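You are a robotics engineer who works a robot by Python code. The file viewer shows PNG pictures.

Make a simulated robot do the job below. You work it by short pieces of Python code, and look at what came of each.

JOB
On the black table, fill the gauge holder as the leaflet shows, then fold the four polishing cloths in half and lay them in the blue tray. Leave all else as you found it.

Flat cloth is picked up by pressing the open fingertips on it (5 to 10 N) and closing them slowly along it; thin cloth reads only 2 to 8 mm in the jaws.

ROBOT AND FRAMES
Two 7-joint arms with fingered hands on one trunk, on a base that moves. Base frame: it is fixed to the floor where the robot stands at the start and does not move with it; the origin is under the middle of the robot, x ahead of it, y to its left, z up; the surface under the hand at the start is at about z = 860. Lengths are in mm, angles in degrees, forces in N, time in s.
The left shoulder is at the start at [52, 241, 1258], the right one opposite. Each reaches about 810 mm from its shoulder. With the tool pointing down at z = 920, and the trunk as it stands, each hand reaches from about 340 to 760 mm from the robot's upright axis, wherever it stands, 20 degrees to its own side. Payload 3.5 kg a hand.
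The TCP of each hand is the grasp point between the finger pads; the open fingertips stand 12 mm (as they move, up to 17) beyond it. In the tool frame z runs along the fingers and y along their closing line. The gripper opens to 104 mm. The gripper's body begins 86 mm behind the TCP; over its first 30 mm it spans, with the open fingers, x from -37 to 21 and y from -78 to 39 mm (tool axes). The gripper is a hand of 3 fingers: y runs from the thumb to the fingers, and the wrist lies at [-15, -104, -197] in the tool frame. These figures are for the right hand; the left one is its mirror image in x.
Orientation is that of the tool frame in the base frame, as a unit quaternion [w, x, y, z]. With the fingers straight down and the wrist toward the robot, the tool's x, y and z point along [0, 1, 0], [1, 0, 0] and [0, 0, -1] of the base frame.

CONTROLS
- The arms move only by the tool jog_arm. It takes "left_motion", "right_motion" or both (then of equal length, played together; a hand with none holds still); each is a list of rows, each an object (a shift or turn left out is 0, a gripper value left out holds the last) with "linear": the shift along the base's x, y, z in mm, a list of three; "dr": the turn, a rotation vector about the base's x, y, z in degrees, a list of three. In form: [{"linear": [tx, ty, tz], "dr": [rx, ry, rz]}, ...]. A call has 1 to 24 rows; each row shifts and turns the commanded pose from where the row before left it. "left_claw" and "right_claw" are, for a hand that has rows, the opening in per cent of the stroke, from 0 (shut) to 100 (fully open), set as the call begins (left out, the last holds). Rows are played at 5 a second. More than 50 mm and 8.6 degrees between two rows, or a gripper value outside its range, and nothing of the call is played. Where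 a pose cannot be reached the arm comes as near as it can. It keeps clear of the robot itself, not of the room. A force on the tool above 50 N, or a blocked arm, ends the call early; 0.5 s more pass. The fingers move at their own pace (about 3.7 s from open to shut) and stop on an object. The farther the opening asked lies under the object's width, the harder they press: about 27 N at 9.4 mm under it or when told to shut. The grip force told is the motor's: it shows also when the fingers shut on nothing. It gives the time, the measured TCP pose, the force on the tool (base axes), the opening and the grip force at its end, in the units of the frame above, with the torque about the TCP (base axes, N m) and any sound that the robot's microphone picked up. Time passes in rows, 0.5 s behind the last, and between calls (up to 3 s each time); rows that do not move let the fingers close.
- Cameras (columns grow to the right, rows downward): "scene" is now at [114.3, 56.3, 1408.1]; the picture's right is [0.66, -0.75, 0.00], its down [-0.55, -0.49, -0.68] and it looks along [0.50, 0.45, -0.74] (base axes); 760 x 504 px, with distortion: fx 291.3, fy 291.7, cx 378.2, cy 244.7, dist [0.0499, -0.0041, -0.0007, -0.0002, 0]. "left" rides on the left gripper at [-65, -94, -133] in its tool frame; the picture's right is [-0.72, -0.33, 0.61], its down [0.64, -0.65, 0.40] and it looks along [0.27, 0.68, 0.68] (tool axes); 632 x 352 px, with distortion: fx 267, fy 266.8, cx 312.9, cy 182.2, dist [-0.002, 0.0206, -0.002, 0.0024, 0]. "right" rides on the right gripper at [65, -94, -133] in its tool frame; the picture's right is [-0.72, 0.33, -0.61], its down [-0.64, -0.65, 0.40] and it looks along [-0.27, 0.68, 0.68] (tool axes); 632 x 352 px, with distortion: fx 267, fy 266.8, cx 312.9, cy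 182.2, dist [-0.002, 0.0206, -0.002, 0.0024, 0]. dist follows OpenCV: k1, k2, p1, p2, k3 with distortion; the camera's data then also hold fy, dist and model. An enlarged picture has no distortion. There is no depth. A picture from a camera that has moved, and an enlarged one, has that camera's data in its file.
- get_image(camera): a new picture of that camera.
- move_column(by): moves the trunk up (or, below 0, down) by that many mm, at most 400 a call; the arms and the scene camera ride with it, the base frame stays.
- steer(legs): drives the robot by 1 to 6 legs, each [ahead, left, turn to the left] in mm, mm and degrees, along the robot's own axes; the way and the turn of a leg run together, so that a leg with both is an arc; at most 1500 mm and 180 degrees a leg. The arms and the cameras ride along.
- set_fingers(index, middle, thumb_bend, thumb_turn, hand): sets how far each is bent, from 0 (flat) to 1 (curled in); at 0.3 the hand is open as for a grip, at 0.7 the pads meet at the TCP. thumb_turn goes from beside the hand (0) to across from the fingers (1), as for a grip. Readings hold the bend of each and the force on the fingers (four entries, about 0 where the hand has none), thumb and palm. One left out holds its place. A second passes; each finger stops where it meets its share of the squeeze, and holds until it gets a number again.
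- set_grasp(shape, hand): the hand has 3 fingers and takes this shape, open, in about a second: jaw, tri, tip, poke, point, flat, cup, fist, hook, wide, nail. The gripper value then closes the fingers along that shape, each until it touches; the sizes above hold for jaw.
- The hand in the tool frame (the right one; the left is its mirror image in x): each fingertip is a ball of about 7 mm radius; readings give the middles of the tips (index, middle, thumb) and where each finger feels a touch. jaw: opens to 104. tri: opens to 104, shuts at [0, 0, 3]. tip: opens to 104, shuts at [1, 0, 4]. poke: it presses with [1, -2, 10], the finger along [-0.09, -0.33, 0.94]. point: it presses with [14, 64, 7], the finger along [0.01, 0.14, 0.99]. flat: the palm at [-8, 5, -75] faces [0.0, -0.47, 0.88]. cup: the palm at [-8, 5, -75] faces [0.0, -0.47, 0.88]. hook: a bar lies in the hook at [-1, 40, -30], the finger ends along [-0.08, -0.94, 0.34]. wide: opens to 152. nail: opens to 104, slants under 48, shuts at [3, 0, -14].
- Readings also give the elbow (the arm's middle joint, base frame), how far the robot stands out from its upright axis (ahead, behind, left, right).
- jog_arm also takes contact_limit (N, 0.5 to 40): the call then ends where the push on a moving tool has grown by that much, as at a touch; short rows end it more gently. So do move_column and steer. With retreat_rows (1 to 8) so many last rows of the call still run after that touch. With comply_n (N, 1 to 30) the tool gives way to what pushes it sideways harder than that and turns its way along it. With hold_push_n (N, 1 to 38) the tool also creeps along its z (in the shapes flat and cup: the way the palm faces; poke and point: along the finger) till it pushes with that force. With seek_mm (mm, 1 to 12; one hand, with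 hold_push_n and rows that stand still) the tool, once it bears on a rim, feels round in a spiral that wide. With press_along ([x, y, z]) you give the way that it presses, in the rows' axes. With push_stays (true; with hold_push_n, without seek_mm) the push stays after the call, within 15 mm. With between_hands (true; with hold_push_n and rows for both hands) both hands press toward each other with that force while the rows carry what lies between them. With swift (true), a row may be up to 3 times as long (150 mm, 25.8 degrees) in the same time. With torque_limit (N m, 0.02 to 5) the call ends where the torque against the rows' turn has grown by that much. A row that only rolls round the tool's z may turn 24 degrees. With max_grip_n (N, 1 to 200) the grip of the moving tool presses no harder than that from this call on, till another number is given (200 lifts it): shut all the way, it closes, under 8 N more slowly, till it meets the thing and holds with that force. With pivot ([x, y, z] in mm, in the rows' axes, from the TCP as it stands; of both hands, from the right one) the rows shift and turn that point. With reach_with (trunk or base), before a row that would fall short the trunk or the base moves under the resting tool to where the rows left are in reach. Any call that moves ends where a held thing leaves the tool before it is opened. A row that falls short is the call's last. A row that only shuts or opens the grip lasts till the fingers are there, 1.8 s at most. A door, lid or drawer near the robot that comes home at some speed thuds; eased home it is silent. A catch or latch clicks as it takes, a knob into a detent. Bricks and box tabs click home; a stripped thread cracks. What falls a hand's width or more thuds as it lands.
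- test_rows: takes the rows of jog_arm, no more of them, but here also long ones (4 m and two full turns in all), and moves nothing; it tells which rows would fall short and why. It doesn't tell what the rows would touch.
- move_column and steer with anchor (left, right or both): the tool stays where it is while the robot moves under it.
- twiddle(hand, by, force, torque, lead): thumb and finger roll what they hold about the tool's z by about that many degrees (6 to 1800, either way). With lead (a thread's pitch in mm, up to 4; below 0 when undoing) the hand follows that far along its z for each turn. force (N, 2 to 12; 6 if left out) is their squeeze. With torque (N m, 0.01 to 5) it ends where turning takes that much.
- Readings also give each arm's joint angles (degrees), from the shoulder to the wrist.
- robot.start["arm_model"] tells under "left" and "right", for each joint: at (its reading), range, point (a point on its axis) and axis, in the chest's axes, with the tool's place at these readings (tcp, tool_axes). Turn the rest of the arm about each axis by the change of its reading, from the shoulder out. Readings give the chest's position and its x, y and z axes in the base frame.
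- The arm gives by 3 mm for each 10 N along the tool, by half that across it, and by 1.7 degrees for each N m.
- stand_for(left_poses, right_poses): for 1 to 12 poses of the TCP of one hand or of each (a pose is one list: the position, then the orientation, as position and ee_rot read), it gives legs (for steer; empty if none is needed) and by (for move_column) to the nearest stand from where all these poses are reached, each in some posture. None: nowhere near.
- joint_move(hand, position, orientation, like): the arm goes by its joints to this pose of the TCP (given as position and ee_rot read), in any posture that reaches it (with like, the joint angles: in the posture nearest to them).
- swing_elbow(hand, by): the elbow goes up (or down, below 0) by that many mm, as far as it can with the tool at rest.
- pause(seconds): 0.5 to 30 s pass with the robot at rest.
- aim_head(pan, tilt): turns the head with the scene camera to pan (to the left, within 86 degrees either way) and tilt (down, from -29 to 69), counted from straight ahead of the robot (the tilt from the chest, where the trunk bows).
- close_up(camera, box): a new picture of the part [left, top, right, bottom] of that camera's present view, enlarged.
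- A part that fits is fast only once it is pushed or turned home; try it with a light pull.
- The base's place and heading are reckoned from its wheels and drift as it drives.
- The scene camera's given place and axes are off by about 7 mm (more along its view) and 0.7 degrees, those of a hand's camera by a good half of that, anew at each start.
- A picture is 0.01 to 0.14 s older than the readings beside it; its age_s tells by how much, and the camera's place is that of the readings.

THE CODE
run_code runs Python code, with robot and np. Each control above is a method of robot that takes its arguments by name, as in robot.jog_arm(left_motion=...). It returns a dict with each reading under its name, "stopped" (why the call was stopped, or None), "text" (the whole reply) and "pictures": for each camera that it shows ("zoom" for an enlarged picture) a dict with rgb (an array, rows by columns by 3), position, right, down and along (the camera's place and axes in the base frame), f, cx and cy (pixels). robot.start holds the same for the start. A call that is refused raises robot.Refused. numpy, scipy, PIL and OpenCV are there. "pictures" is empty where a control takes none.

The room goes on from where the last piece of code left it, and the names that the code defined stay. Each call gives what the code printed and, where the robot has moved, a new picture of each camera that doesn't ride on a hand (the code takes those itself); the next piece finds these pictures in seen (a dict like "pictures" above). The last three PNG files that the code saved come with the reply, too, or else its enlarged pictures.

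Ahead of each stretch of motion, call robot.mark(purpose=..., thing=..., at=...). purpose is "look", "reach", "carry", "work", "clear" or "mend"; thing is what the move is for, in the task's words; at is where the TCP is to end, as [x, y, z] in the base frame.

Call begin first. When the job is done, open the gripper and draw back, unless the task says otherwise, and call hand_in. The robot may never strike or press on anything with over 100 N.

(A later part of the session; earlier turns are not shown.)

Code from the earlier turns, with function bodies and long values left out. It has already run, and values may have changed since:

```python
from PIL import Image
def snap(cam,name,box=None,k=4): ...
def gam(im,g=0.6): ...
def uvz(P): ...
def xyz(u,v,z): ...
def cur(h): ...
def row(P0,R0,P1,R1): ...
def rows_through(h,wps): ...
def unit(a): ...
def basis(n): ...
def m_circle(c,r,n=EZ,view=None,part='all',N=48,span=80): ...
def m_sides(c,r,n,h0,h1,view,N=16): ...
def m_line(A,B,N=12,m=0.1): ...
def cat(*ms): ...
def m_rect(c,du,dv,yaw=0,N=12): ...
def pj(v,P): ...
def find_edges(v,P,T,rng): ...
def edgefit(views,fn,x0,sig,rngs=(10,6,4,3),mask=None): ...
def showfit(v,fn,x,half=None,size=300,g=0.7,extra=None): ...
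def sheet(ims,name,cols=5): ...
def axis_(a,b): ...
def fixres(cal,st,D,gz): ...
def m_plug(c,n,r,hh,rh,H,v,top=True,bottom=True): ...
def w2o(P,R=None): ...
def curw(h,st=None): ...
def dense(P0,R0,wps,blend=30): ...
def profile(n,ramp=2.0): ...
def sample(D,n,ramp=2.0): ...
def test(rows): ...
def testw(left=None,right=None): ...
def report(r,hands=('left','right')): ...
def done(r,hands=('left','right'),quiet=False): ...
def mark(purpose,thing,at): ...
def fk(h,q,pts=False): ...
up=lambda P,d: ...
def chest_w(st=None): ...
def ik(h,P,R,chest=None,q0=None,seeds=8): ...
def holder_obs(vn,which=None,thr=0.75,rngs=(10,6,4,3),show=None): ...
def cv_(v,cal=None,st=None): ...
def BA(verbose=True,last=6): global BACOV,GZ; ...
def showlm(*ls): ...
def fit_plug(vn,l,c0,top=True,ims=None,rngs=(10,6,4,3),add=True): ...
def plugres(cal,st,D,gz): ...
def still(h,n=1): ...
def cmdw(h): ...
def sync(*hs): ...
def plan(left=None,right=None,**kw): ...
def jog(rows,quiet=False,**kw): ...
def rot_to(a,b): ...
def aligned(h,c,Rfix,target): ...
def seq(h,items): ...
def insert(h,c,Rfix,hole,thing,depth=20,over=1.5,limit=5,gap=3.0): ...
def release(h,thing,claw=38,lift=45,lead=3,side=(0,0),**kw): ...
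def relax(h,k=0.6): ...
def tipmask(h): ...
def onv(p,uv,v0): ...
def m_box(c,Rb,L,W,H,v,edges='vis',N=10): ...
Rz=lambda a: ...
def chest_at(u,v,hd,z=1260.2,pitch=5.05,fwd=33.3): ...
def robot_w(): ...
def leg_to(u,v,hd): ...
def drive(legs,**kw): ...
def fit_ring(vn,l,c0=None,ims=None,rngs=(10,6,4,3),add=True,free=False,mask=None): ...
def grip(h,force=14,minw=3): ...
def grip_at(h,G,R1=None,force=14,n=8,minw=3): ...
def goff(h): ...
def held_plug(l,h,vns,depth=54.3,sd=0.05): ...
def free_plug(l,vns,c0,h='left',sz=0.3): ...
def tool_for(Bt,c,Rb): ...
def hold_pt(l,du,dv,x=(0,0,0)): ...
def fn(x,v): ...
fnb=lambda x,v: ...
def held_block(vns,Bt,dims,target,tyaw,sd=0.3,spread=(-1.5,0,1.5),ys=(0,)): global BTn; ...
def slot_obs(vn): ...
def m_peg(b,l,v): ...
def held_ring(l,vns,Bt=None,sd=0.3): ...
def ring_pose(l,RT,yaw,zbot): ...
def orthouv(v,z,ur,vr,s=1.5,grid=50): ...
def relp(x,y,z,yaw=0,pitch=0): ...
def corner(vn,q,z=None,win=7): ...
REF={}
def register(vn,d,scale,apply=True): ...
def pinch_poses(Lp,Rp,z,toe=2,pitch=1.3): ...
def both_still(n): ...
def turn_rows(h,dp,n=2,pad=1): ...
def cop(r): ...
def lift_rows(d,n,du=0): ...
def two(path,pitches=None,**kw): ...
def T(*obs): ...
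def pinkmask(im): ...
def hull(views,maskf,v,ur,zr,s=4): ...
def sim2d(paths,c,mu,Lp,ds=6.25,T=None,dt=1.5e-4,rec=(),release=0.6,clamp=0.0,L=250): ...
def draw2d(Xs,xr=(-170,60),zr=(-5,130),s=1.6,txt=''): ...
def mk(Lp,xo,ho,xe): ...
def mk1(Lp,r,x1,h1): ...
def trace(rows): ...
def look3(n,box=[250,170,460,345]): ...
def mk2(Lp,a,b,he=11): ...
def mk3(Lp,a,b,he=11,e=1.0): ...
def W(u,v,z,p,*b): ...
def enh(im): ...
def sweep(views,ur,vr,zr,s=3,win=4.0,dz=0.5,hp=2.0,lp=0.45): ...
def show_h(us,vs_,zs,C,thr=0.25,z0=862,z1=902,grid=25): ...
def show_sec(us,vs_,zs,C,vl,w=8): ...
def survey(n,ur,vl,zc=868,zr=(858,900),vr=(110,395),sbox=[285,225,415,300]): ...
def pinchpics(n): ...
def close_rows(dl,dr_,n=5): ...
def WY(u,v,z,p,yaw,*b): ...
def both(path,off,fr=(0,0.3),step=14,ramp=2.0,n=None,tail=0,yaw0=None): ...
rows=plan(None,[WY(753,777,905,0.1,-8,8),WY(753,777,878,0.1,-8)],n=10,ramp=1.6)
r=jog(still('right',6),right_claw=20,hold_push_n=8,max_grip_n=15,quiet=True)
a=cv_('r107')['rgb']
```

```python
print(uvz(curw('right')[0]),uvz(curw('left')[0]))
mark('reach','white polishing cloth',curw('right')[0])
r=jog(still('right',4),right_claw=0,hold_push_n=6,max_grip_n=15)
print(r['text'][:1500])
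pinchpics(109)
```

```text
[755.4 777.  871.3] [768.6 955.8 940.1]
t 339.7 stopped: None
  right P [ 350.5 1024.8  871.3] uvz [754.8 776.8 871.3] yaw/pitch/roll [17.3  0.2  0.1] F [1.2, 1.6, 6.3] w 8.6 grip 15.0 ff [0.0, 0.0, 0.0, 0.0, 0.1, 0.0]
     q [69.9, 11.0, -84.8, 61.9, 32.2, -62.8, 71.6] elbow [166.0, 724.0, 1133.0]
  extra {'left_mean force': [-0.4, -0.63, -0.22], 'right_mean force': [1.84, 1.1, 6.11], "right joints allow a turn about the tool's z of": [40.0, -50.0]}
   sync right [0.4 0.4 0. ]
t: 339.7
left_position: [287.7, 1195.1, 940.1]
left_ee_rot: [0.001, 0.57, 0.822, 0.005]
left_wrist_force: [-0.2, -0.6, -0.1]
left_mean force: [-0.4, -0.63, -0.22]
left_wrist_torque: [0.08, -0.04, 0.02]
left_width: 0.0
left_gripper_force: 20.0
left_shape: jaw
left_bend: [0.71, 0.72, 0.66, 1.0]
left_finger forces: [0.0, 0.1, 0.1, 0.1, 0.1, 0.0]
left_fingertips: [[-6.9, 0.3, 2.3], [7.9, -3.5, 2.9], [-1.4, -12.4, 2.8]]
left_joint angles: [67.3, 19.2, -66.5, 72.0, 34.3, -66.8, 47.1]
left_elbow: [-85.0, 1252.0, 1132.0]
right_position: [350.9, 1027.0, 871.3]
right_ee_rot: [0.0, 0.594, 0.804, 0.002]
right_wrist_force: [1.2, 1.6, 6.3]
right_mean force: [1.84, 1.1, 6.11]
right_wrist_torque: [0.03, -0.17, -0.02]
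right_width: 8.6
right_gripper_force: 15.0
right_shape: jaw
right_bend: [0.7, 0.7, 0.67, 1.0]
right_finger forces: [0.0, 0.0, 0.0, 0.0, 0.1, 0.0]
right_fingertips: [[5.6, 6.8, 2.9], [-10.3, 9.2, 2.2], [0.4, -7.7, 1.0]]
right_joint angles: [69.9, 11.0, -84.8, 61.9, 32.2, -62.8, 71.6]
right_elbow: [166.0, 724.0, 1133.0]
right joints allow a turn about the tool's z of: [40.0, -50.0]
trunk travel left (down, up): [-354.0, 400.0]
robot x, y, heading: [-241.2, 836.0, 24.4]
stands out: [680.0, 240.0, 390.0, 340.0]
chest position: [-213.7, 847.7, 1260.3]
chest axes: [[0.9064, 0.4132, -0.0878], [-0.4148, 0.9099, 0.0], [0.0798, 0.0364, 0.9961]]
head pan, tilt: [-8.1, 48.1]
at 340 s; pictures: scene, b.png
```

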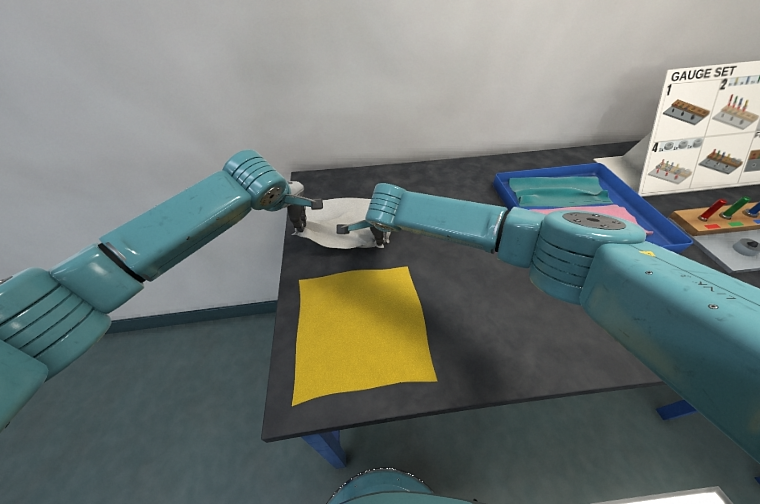

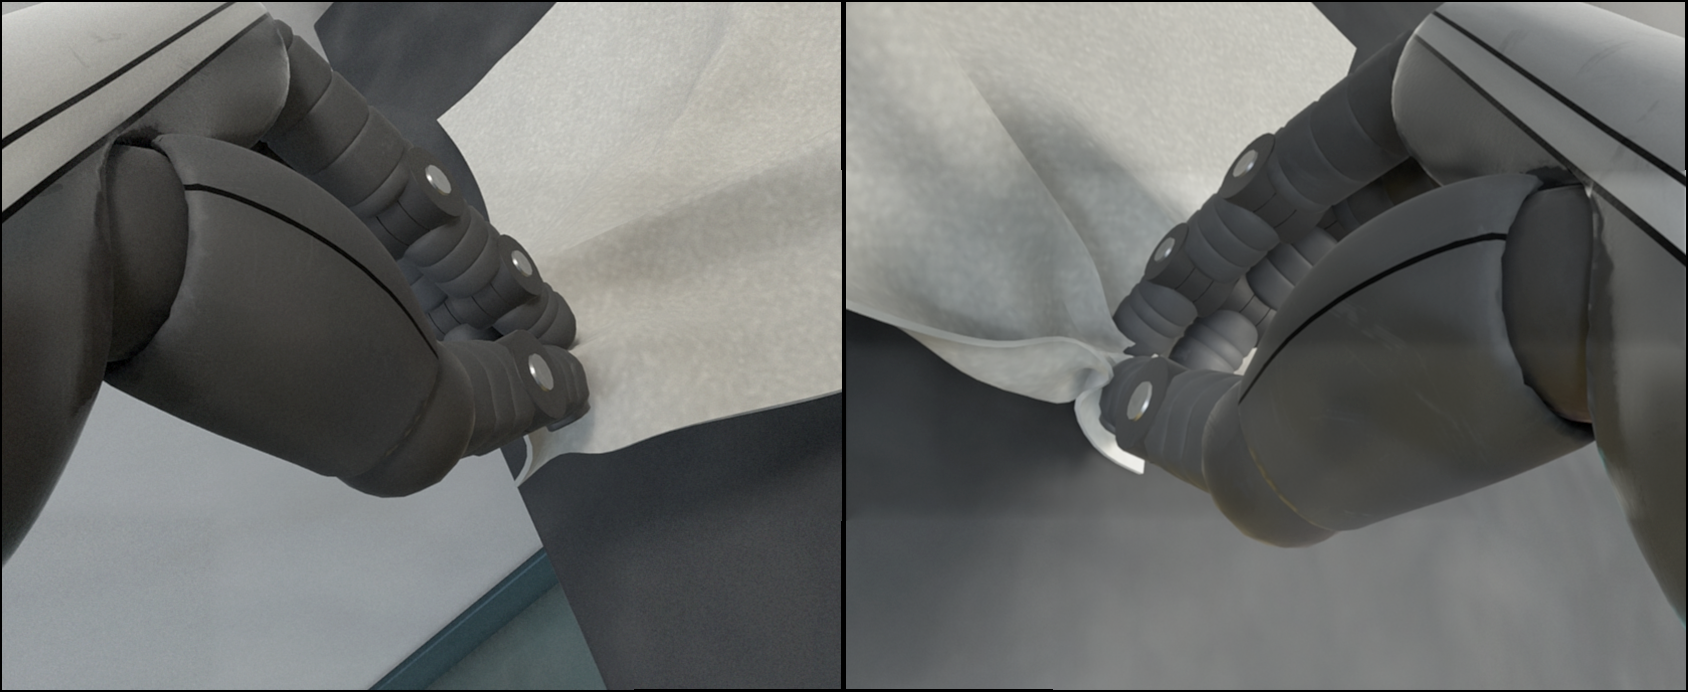

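```python
sync()
mark('carry','white polishing cloth',xyz(718,758,1165))
rows=plan(None,[WY(758,772,900,0.3,-7)],step=8,ramp=1.5)
print(len(rows['right_motion']))
r=jog(rows)
pinchpics(110)
```

```text
5
t 341.4 stopped: None
  right P [ 353.6 1021.4  896.7] uvz [756.1 772.3 896.7] yaw/pitch/roll [18.4  0.3  0.2] F [0.0, 0.3, -0.5] w 4.9 grip 15.1 ff [0.0, 0.0, 0.0, 0.0, 0.1, 0.0]
     q [71.7, 13.4, -83.3, 66.3, 33.8, -65.3, 69.8] elbow [174.0, 714.0, 1143.0]
  extra {"right joints allow a turn about the tool's z of": [50.0, -80.0]}
at 341 s; pictures: scene, b.png
```

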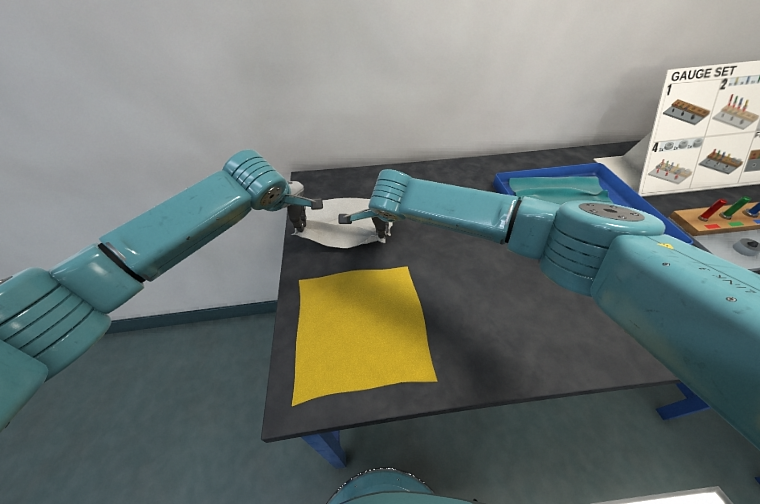

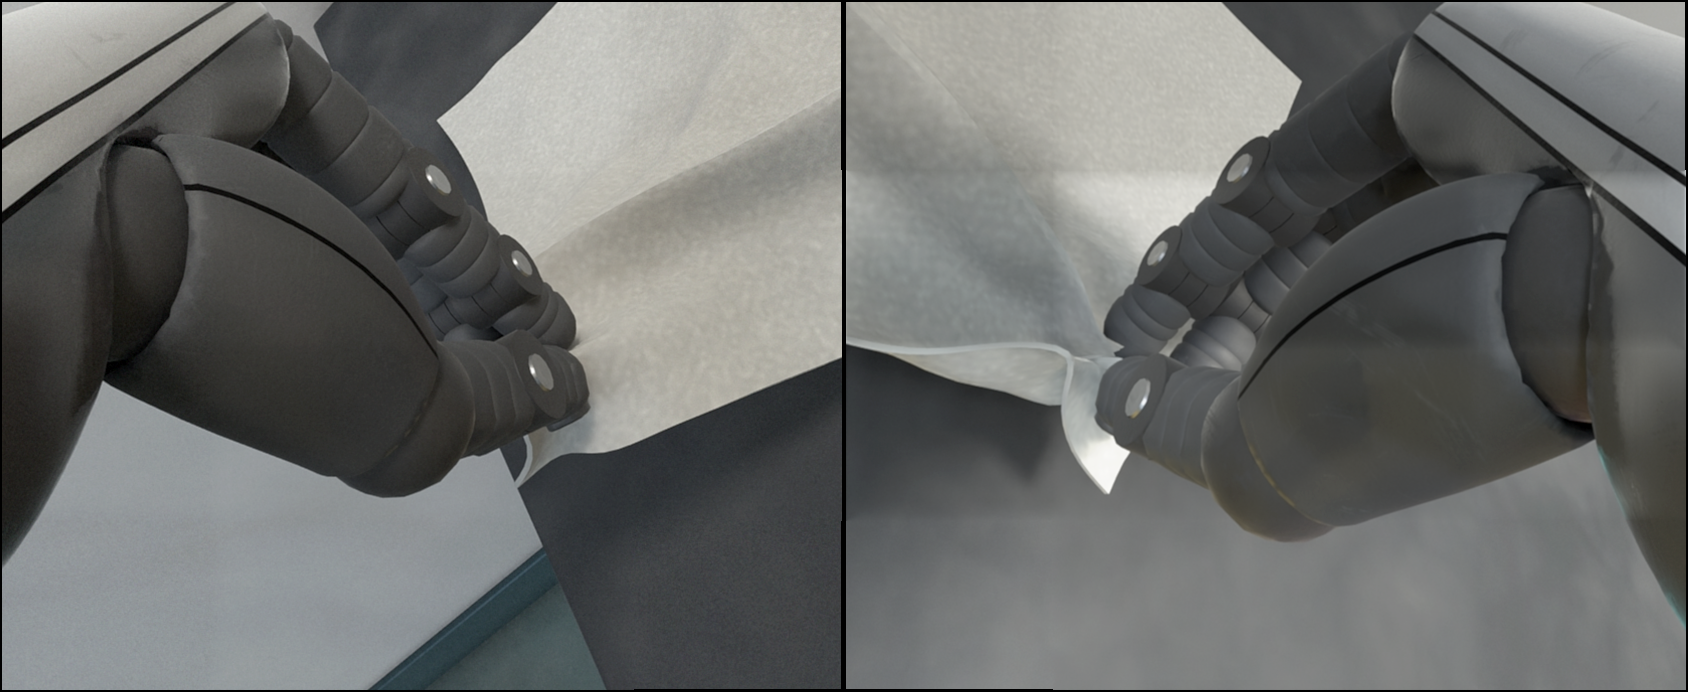

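```python
S,Lc,Rc=look3(111,[265,160,425,266])
```

```text
at 341 s; pictures: a.png, b.png, c.png
```

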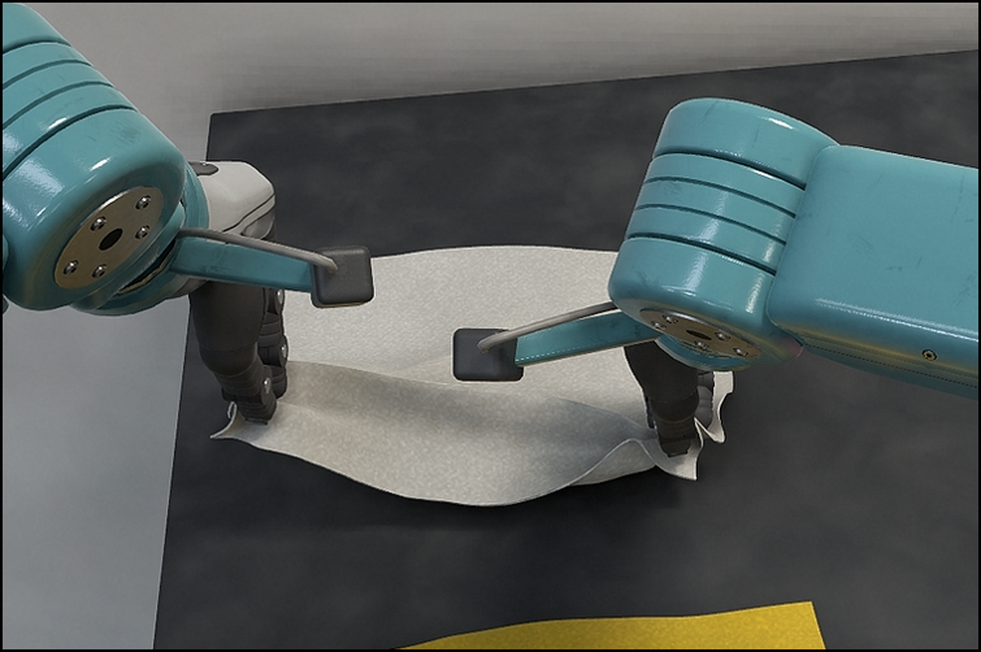

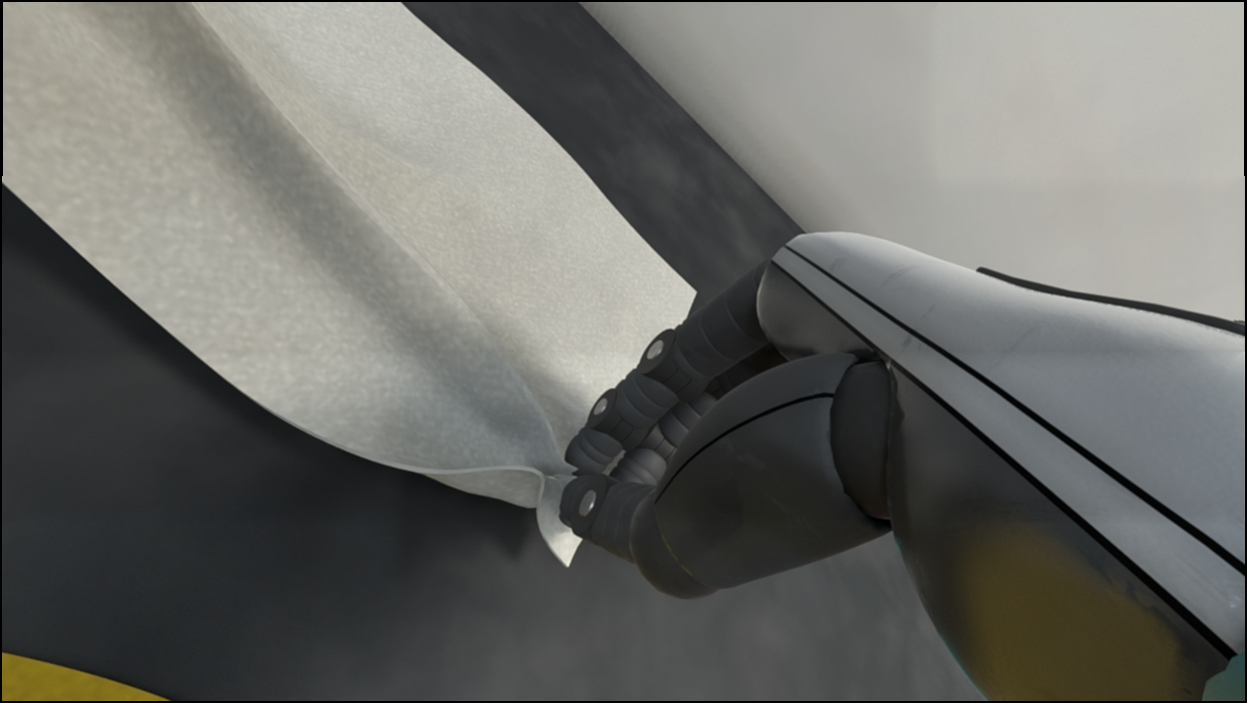

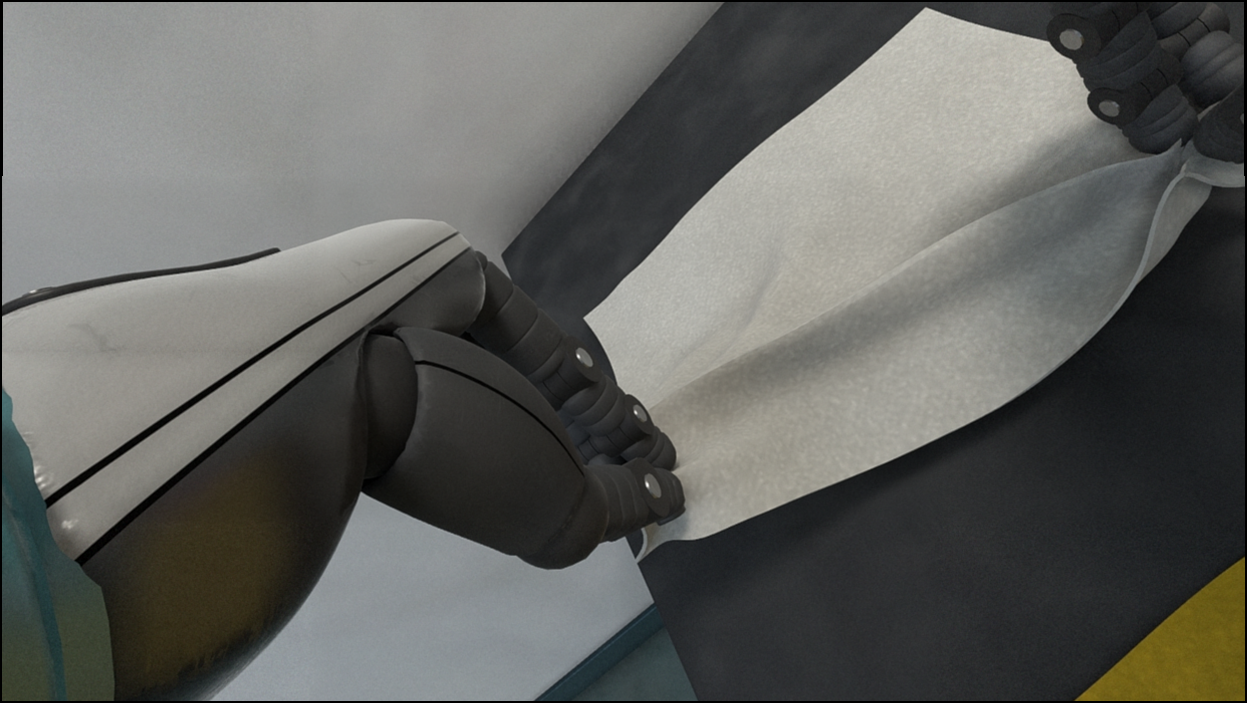

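```python
mark('carry','white polishing cloth',xyz(718,958,1165))
rows=both([(769,956,965,0.5,20),(763,957,1045,2,50),(718,958,1165,3)],(0,-192,-14),fr=(0,0.5),step=15,ramp=4)
print(len(rows['left_motion']))
trace(rows) if False else None
print(test(rows))
```

```text
19
every row is in reach
at 341 s; pictures: scene
```

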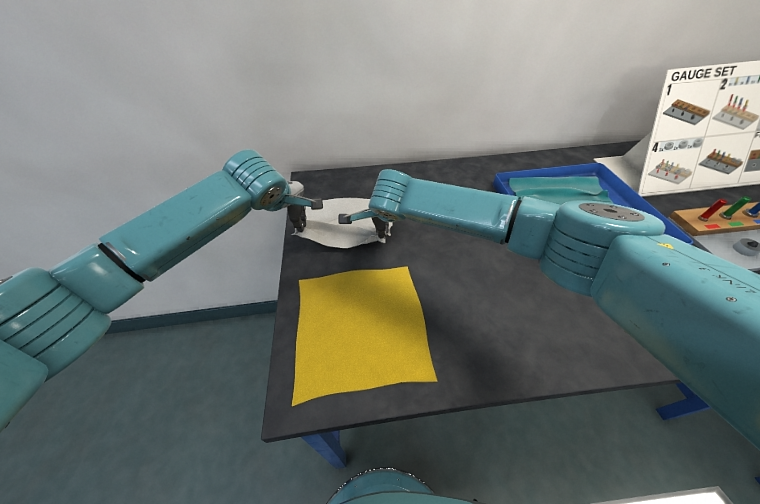

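```python
r=jog(rows)
S,Lc,Rc=look3(112,[250,130,440,256])
```

```text
t 345.6 stopped: None
  left P [ 239.6 1172.7 1164.9] uvz [ 717.8  957.9 1164.9] yaw/pitch/roll [25.4  2.9  0.2] F [0.6, -1.2, -0.1] w 0.0 grip 20.2 ff [0.0, 0.1, 0.0, 0.0, 0.0, 0.0]
     q [84.9, 22.2, -56.3, 92.7, 44.3, -99.0, 53.1] elbow [-72.0, 1277.0, 1223.0]
  right P [ 320.4  998.4 1148. ] uvz [ 716.3  765.8 1148. ] yaw/pitch/roll [25.4  2.7 -0. ] F [-0.2, 0.2, -0.3] w 4.9 grip 15.1 ff [0.0, 0.1, 0.1, 0.0, 0.0, 0.0]
     q [93.6, 23.2, -72.5, 91.2, 53.0, -89.2, 61.8] elbow [206.0, 671.0, 1259.0]
  extra {"left joints allow a turn about the tool's z of": [110.0, -90.0], "right joints allow a turn about the tool's z of": [90.0, -110.0]}
at 347 s; pictures: scene, a.png, b.png, c.png
```

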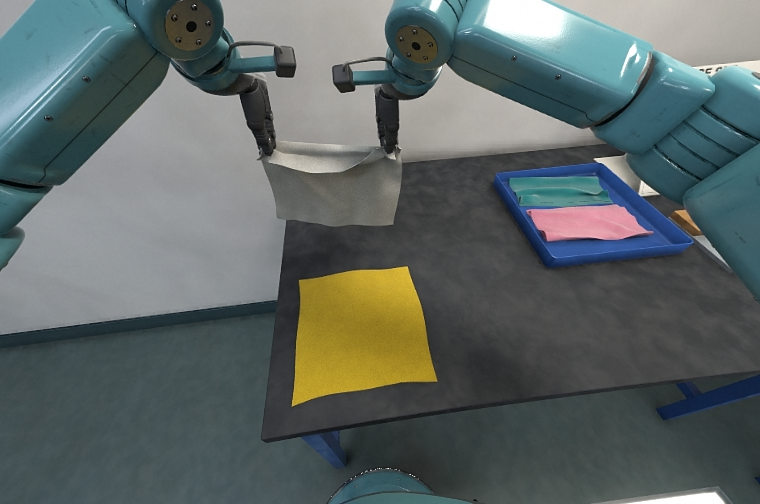

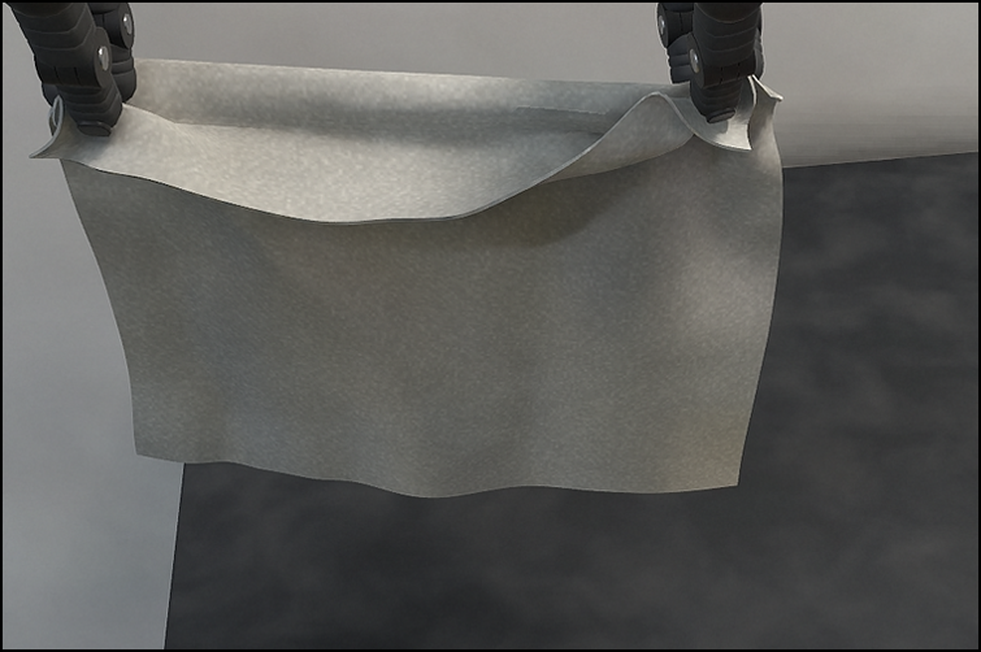

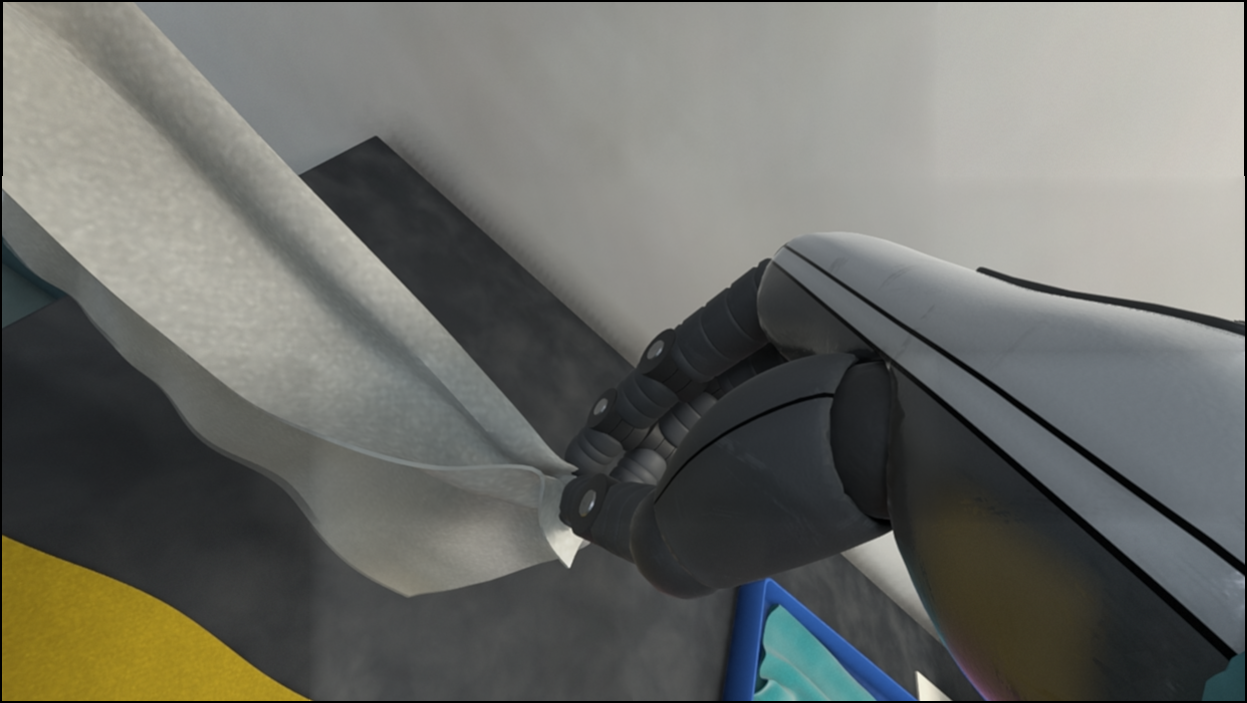

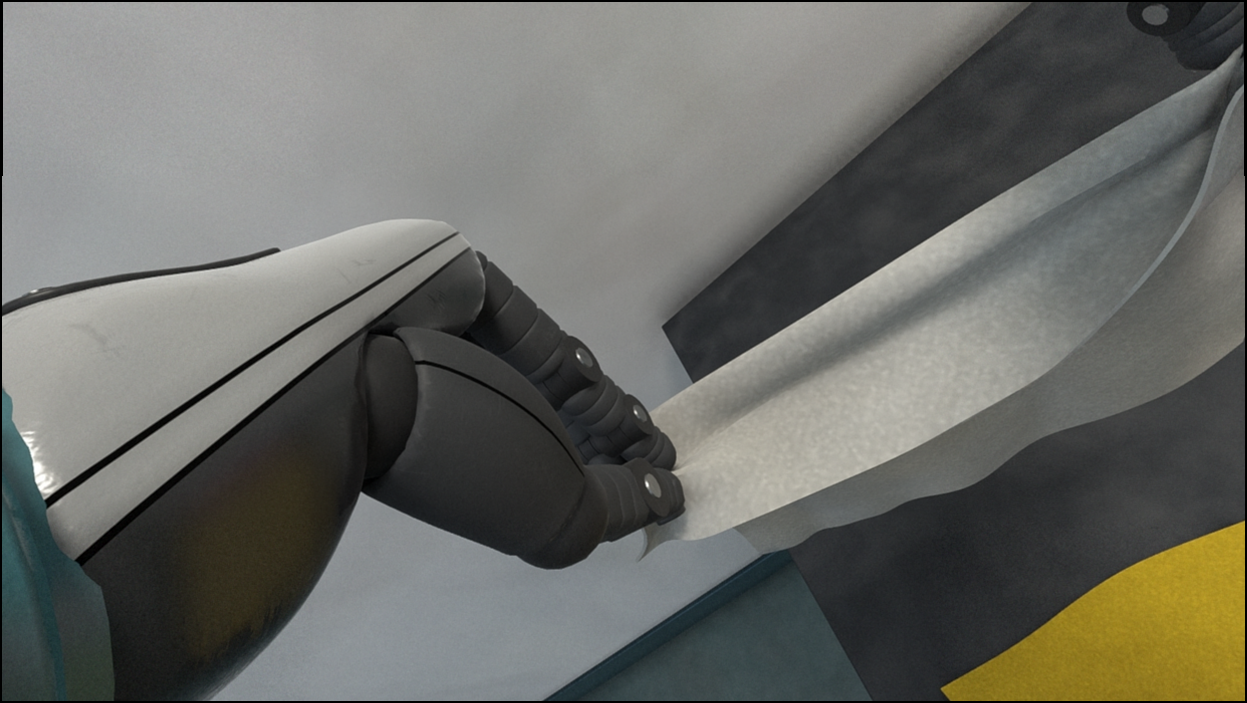

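```python
S,Lc,Rc=look3(113,[250,130,440,256])
print(REF)
```

```text
{'wBL': array([ 475.2, 1291.2,  862.1]), 'wBR': array([ 565.4, 1054.3,  862.1]), 'tBL': array([ 580.2, 1028.2,  862.1]), 'tFL': array([353.8, 916.5, 862.1]), 'pBL': array([325.2, 896.1, 862.1]), 'wFR': array([330.7, 963.8, 862.1]), 'yBR': array([297.8, 939.8, 862.1]), 'yBL': array([ 190.1, 1167. ,  862.1]), 'wFL': array([ 237.9, 1193. ,  862.1]), 'pFR': array([176.8, 576.1, 862.1]), 'pFL': array([ 88.8, 808. , 862.1]), 'tBR': array([692.2, 806.5, 862.1]), 'tFR': array([466.8, 693.8, 862.1]), 'foot': array([888.7, 476.8, 863.1]), 'tabBL': array([ 558.4, 1377. ,  860.6]), 'leafFL': array([715.6, 395.9, 862. ])}
at 347 s; pictures: a.png, b.png, c.png
```

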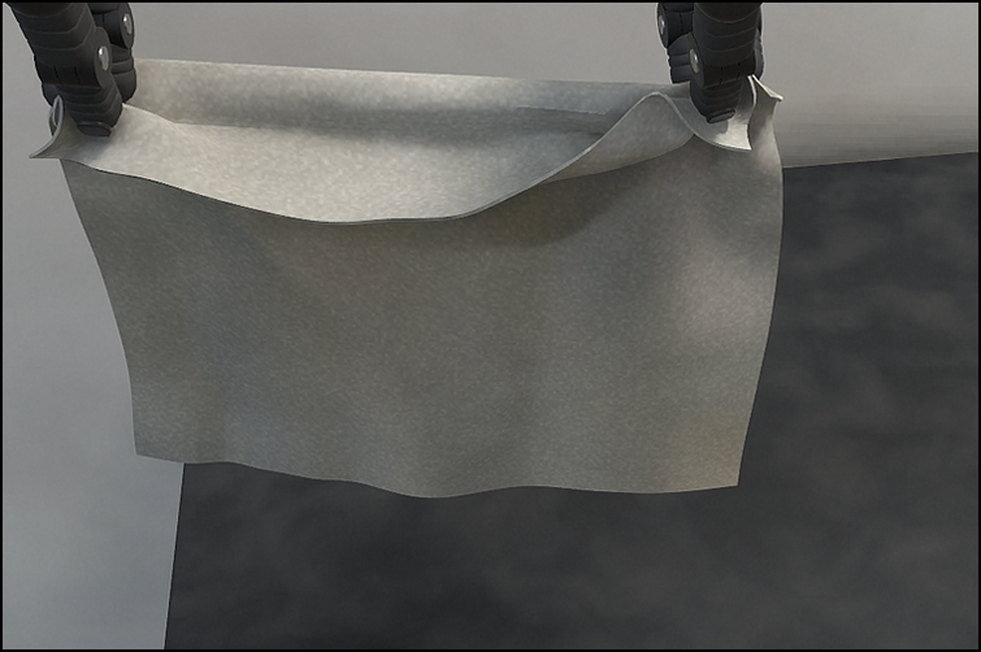

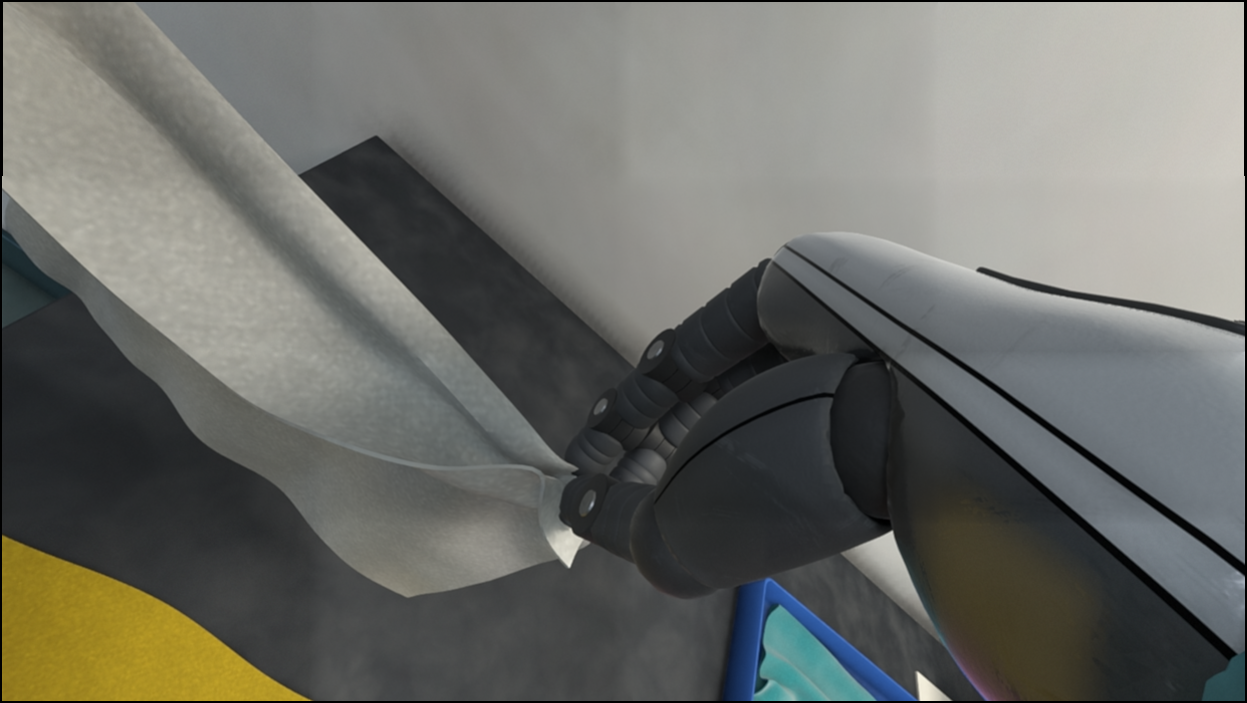

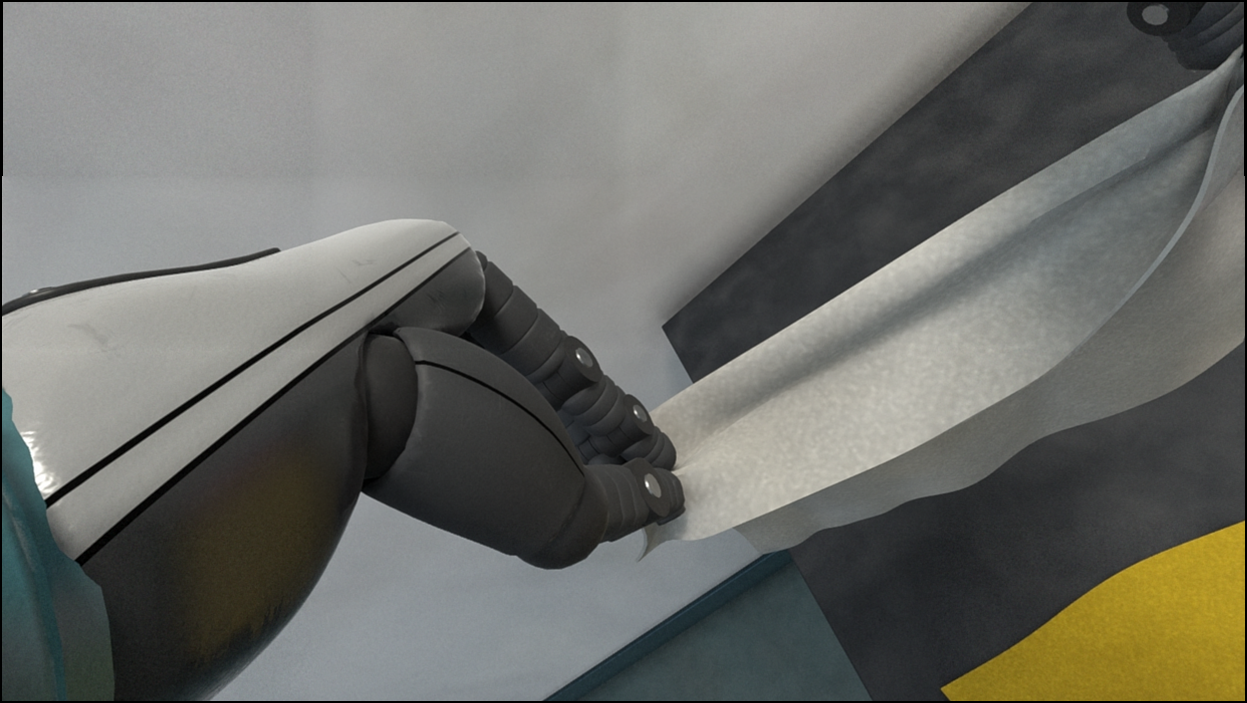

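```python
a=lambda x,y:(x/1.3,y/1.3)
print('BL',T((S,a(137,454)),(Lc,(762,555))))
print('BR',T((S,a(737,485)),(Rc,(408,597))))
print('TL',T((S,a(30,156)),(Lc,(639,560))))
print('TR',T((S,a(751,149)),(Rc,(570,567))))
print('Bmid',T((S,a(430,497)),(Rc,(200,440))),T((S,a(430,497)),(Lc,(1040,438))))
print('Tmid',T((S,a(335,224)),(Lc,(1000,405))),T((S,a(450,216)),(Rc,(390,465))))
print(uvz(curw('left')[0]),uvz(curw('right')[0]))
```

```text
BL (array([749.4, 995.2, 980.7]), [0.1, 0.1])
BR (array([716.4, 751.9, 959.5]), [0.6, 0.6])
TL (array([ 699.3,  978.5, 1148.7]), [0.6, 0.6])
TR (array([ 695.8,  756.6, 1132.3]), [0.5, 0.5])
Bmid (array([725.8, 879.9, 962. ]), [0.4, 0.4]) (array([712. , 861.4, 985.8]), [18.3, 18.3])
Tmid (array([ 677.2,  879.8, 1135.5]), [11.2, 11.2]) (array([ 689.5,  835.9, 1125.6]), [19.9, 19.9])
[ 717.8  957.9 1164.9] [ 716.3  765.8 1148. ]
at 347 s; pictures: none, as the robot has not moved
```

```python
snap('scene','s114a',[250,125,300,175],6);snap('scene','s114b',[365,128,415,178],6)
sheet([gam(cv_('s114a')['rgb'],0.8),gam(cv_('s114b')['rgb'],0.8)],'a.png',2)
snap('left','l114',[480,0,632,150],5);snap('right','r114',[200,190,340,310],5)
sheet([gam(cv_('l114')['rgb'],0.8),gam(cv_('r114')['rgb'],0.8)],'b.png',2)
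```

```text
at 347 s; pictures: a.png, b.png
```

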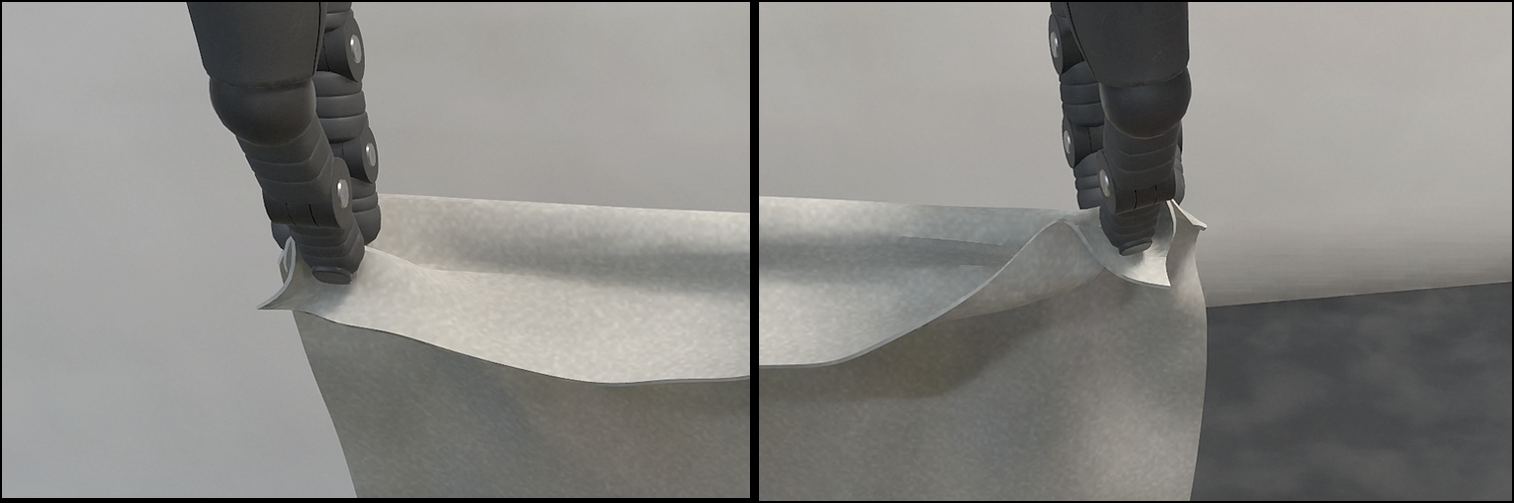

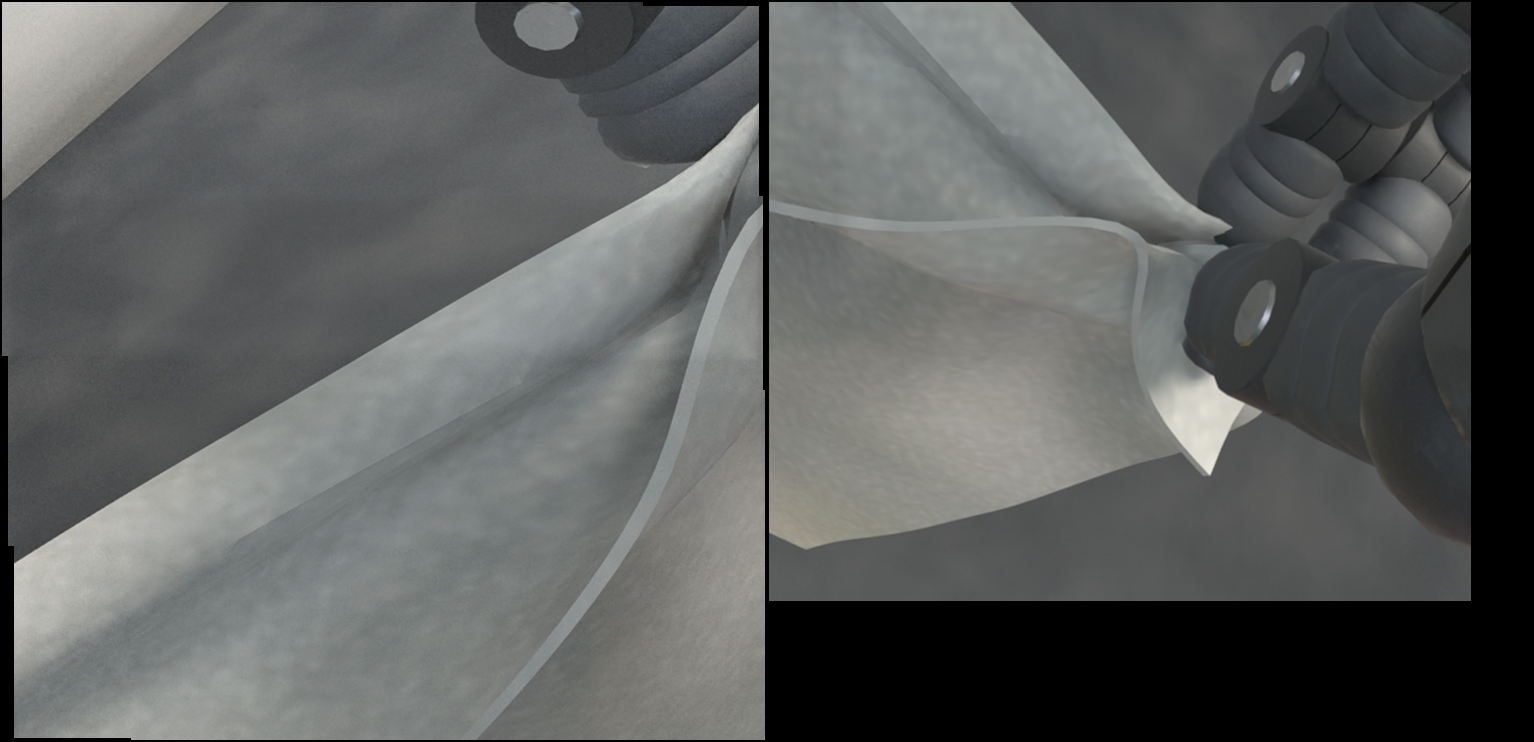

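```python
snap('right','r115',[0,0,330,352],4);snap('left','l115',[290,0,632,352],4);snap('scene','s115',[250,130,415,240],6)
SW=sweep([cv_(k+'115') for k in 'lrs'],(660,790),(770,960),(1100,1190),win=3,hp=1.2,lp=0.35)
sheet(show_sec(*SW,[940,915,890,865,840,815,795,780],w=5),'b.png',4)
SW2=sweep([cv_(k+'115') for k in 'ls'],(660,790),(770,960),(1100,1190),win=3,hp=1.2,lp=0.35)
sheet(show_sec(*SW2,[940,915,890,865,840,815,795,780],w=5),'a.png',4)
```

```text
at 347 s; pictures: none, as the robot has not moved
```

```python
import os;print(os.getcwd(),[ (f,os.path.getmtime(f),os.path.getsize(f)) for f in os.listdir('.') if f in('a.png','b.png')])
sheet(show_sec(*SW,[940,915,890,865,840,815],w=5),'b.png',3)
sheet(show_sec(*SW2,[940,915,890,865,840,815],w=5),'a.png',3)
```

```text
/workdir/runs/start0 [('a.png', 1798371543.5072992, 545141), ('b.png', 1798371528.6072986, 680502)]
at 347 s; pictures: b.png, a.png
```

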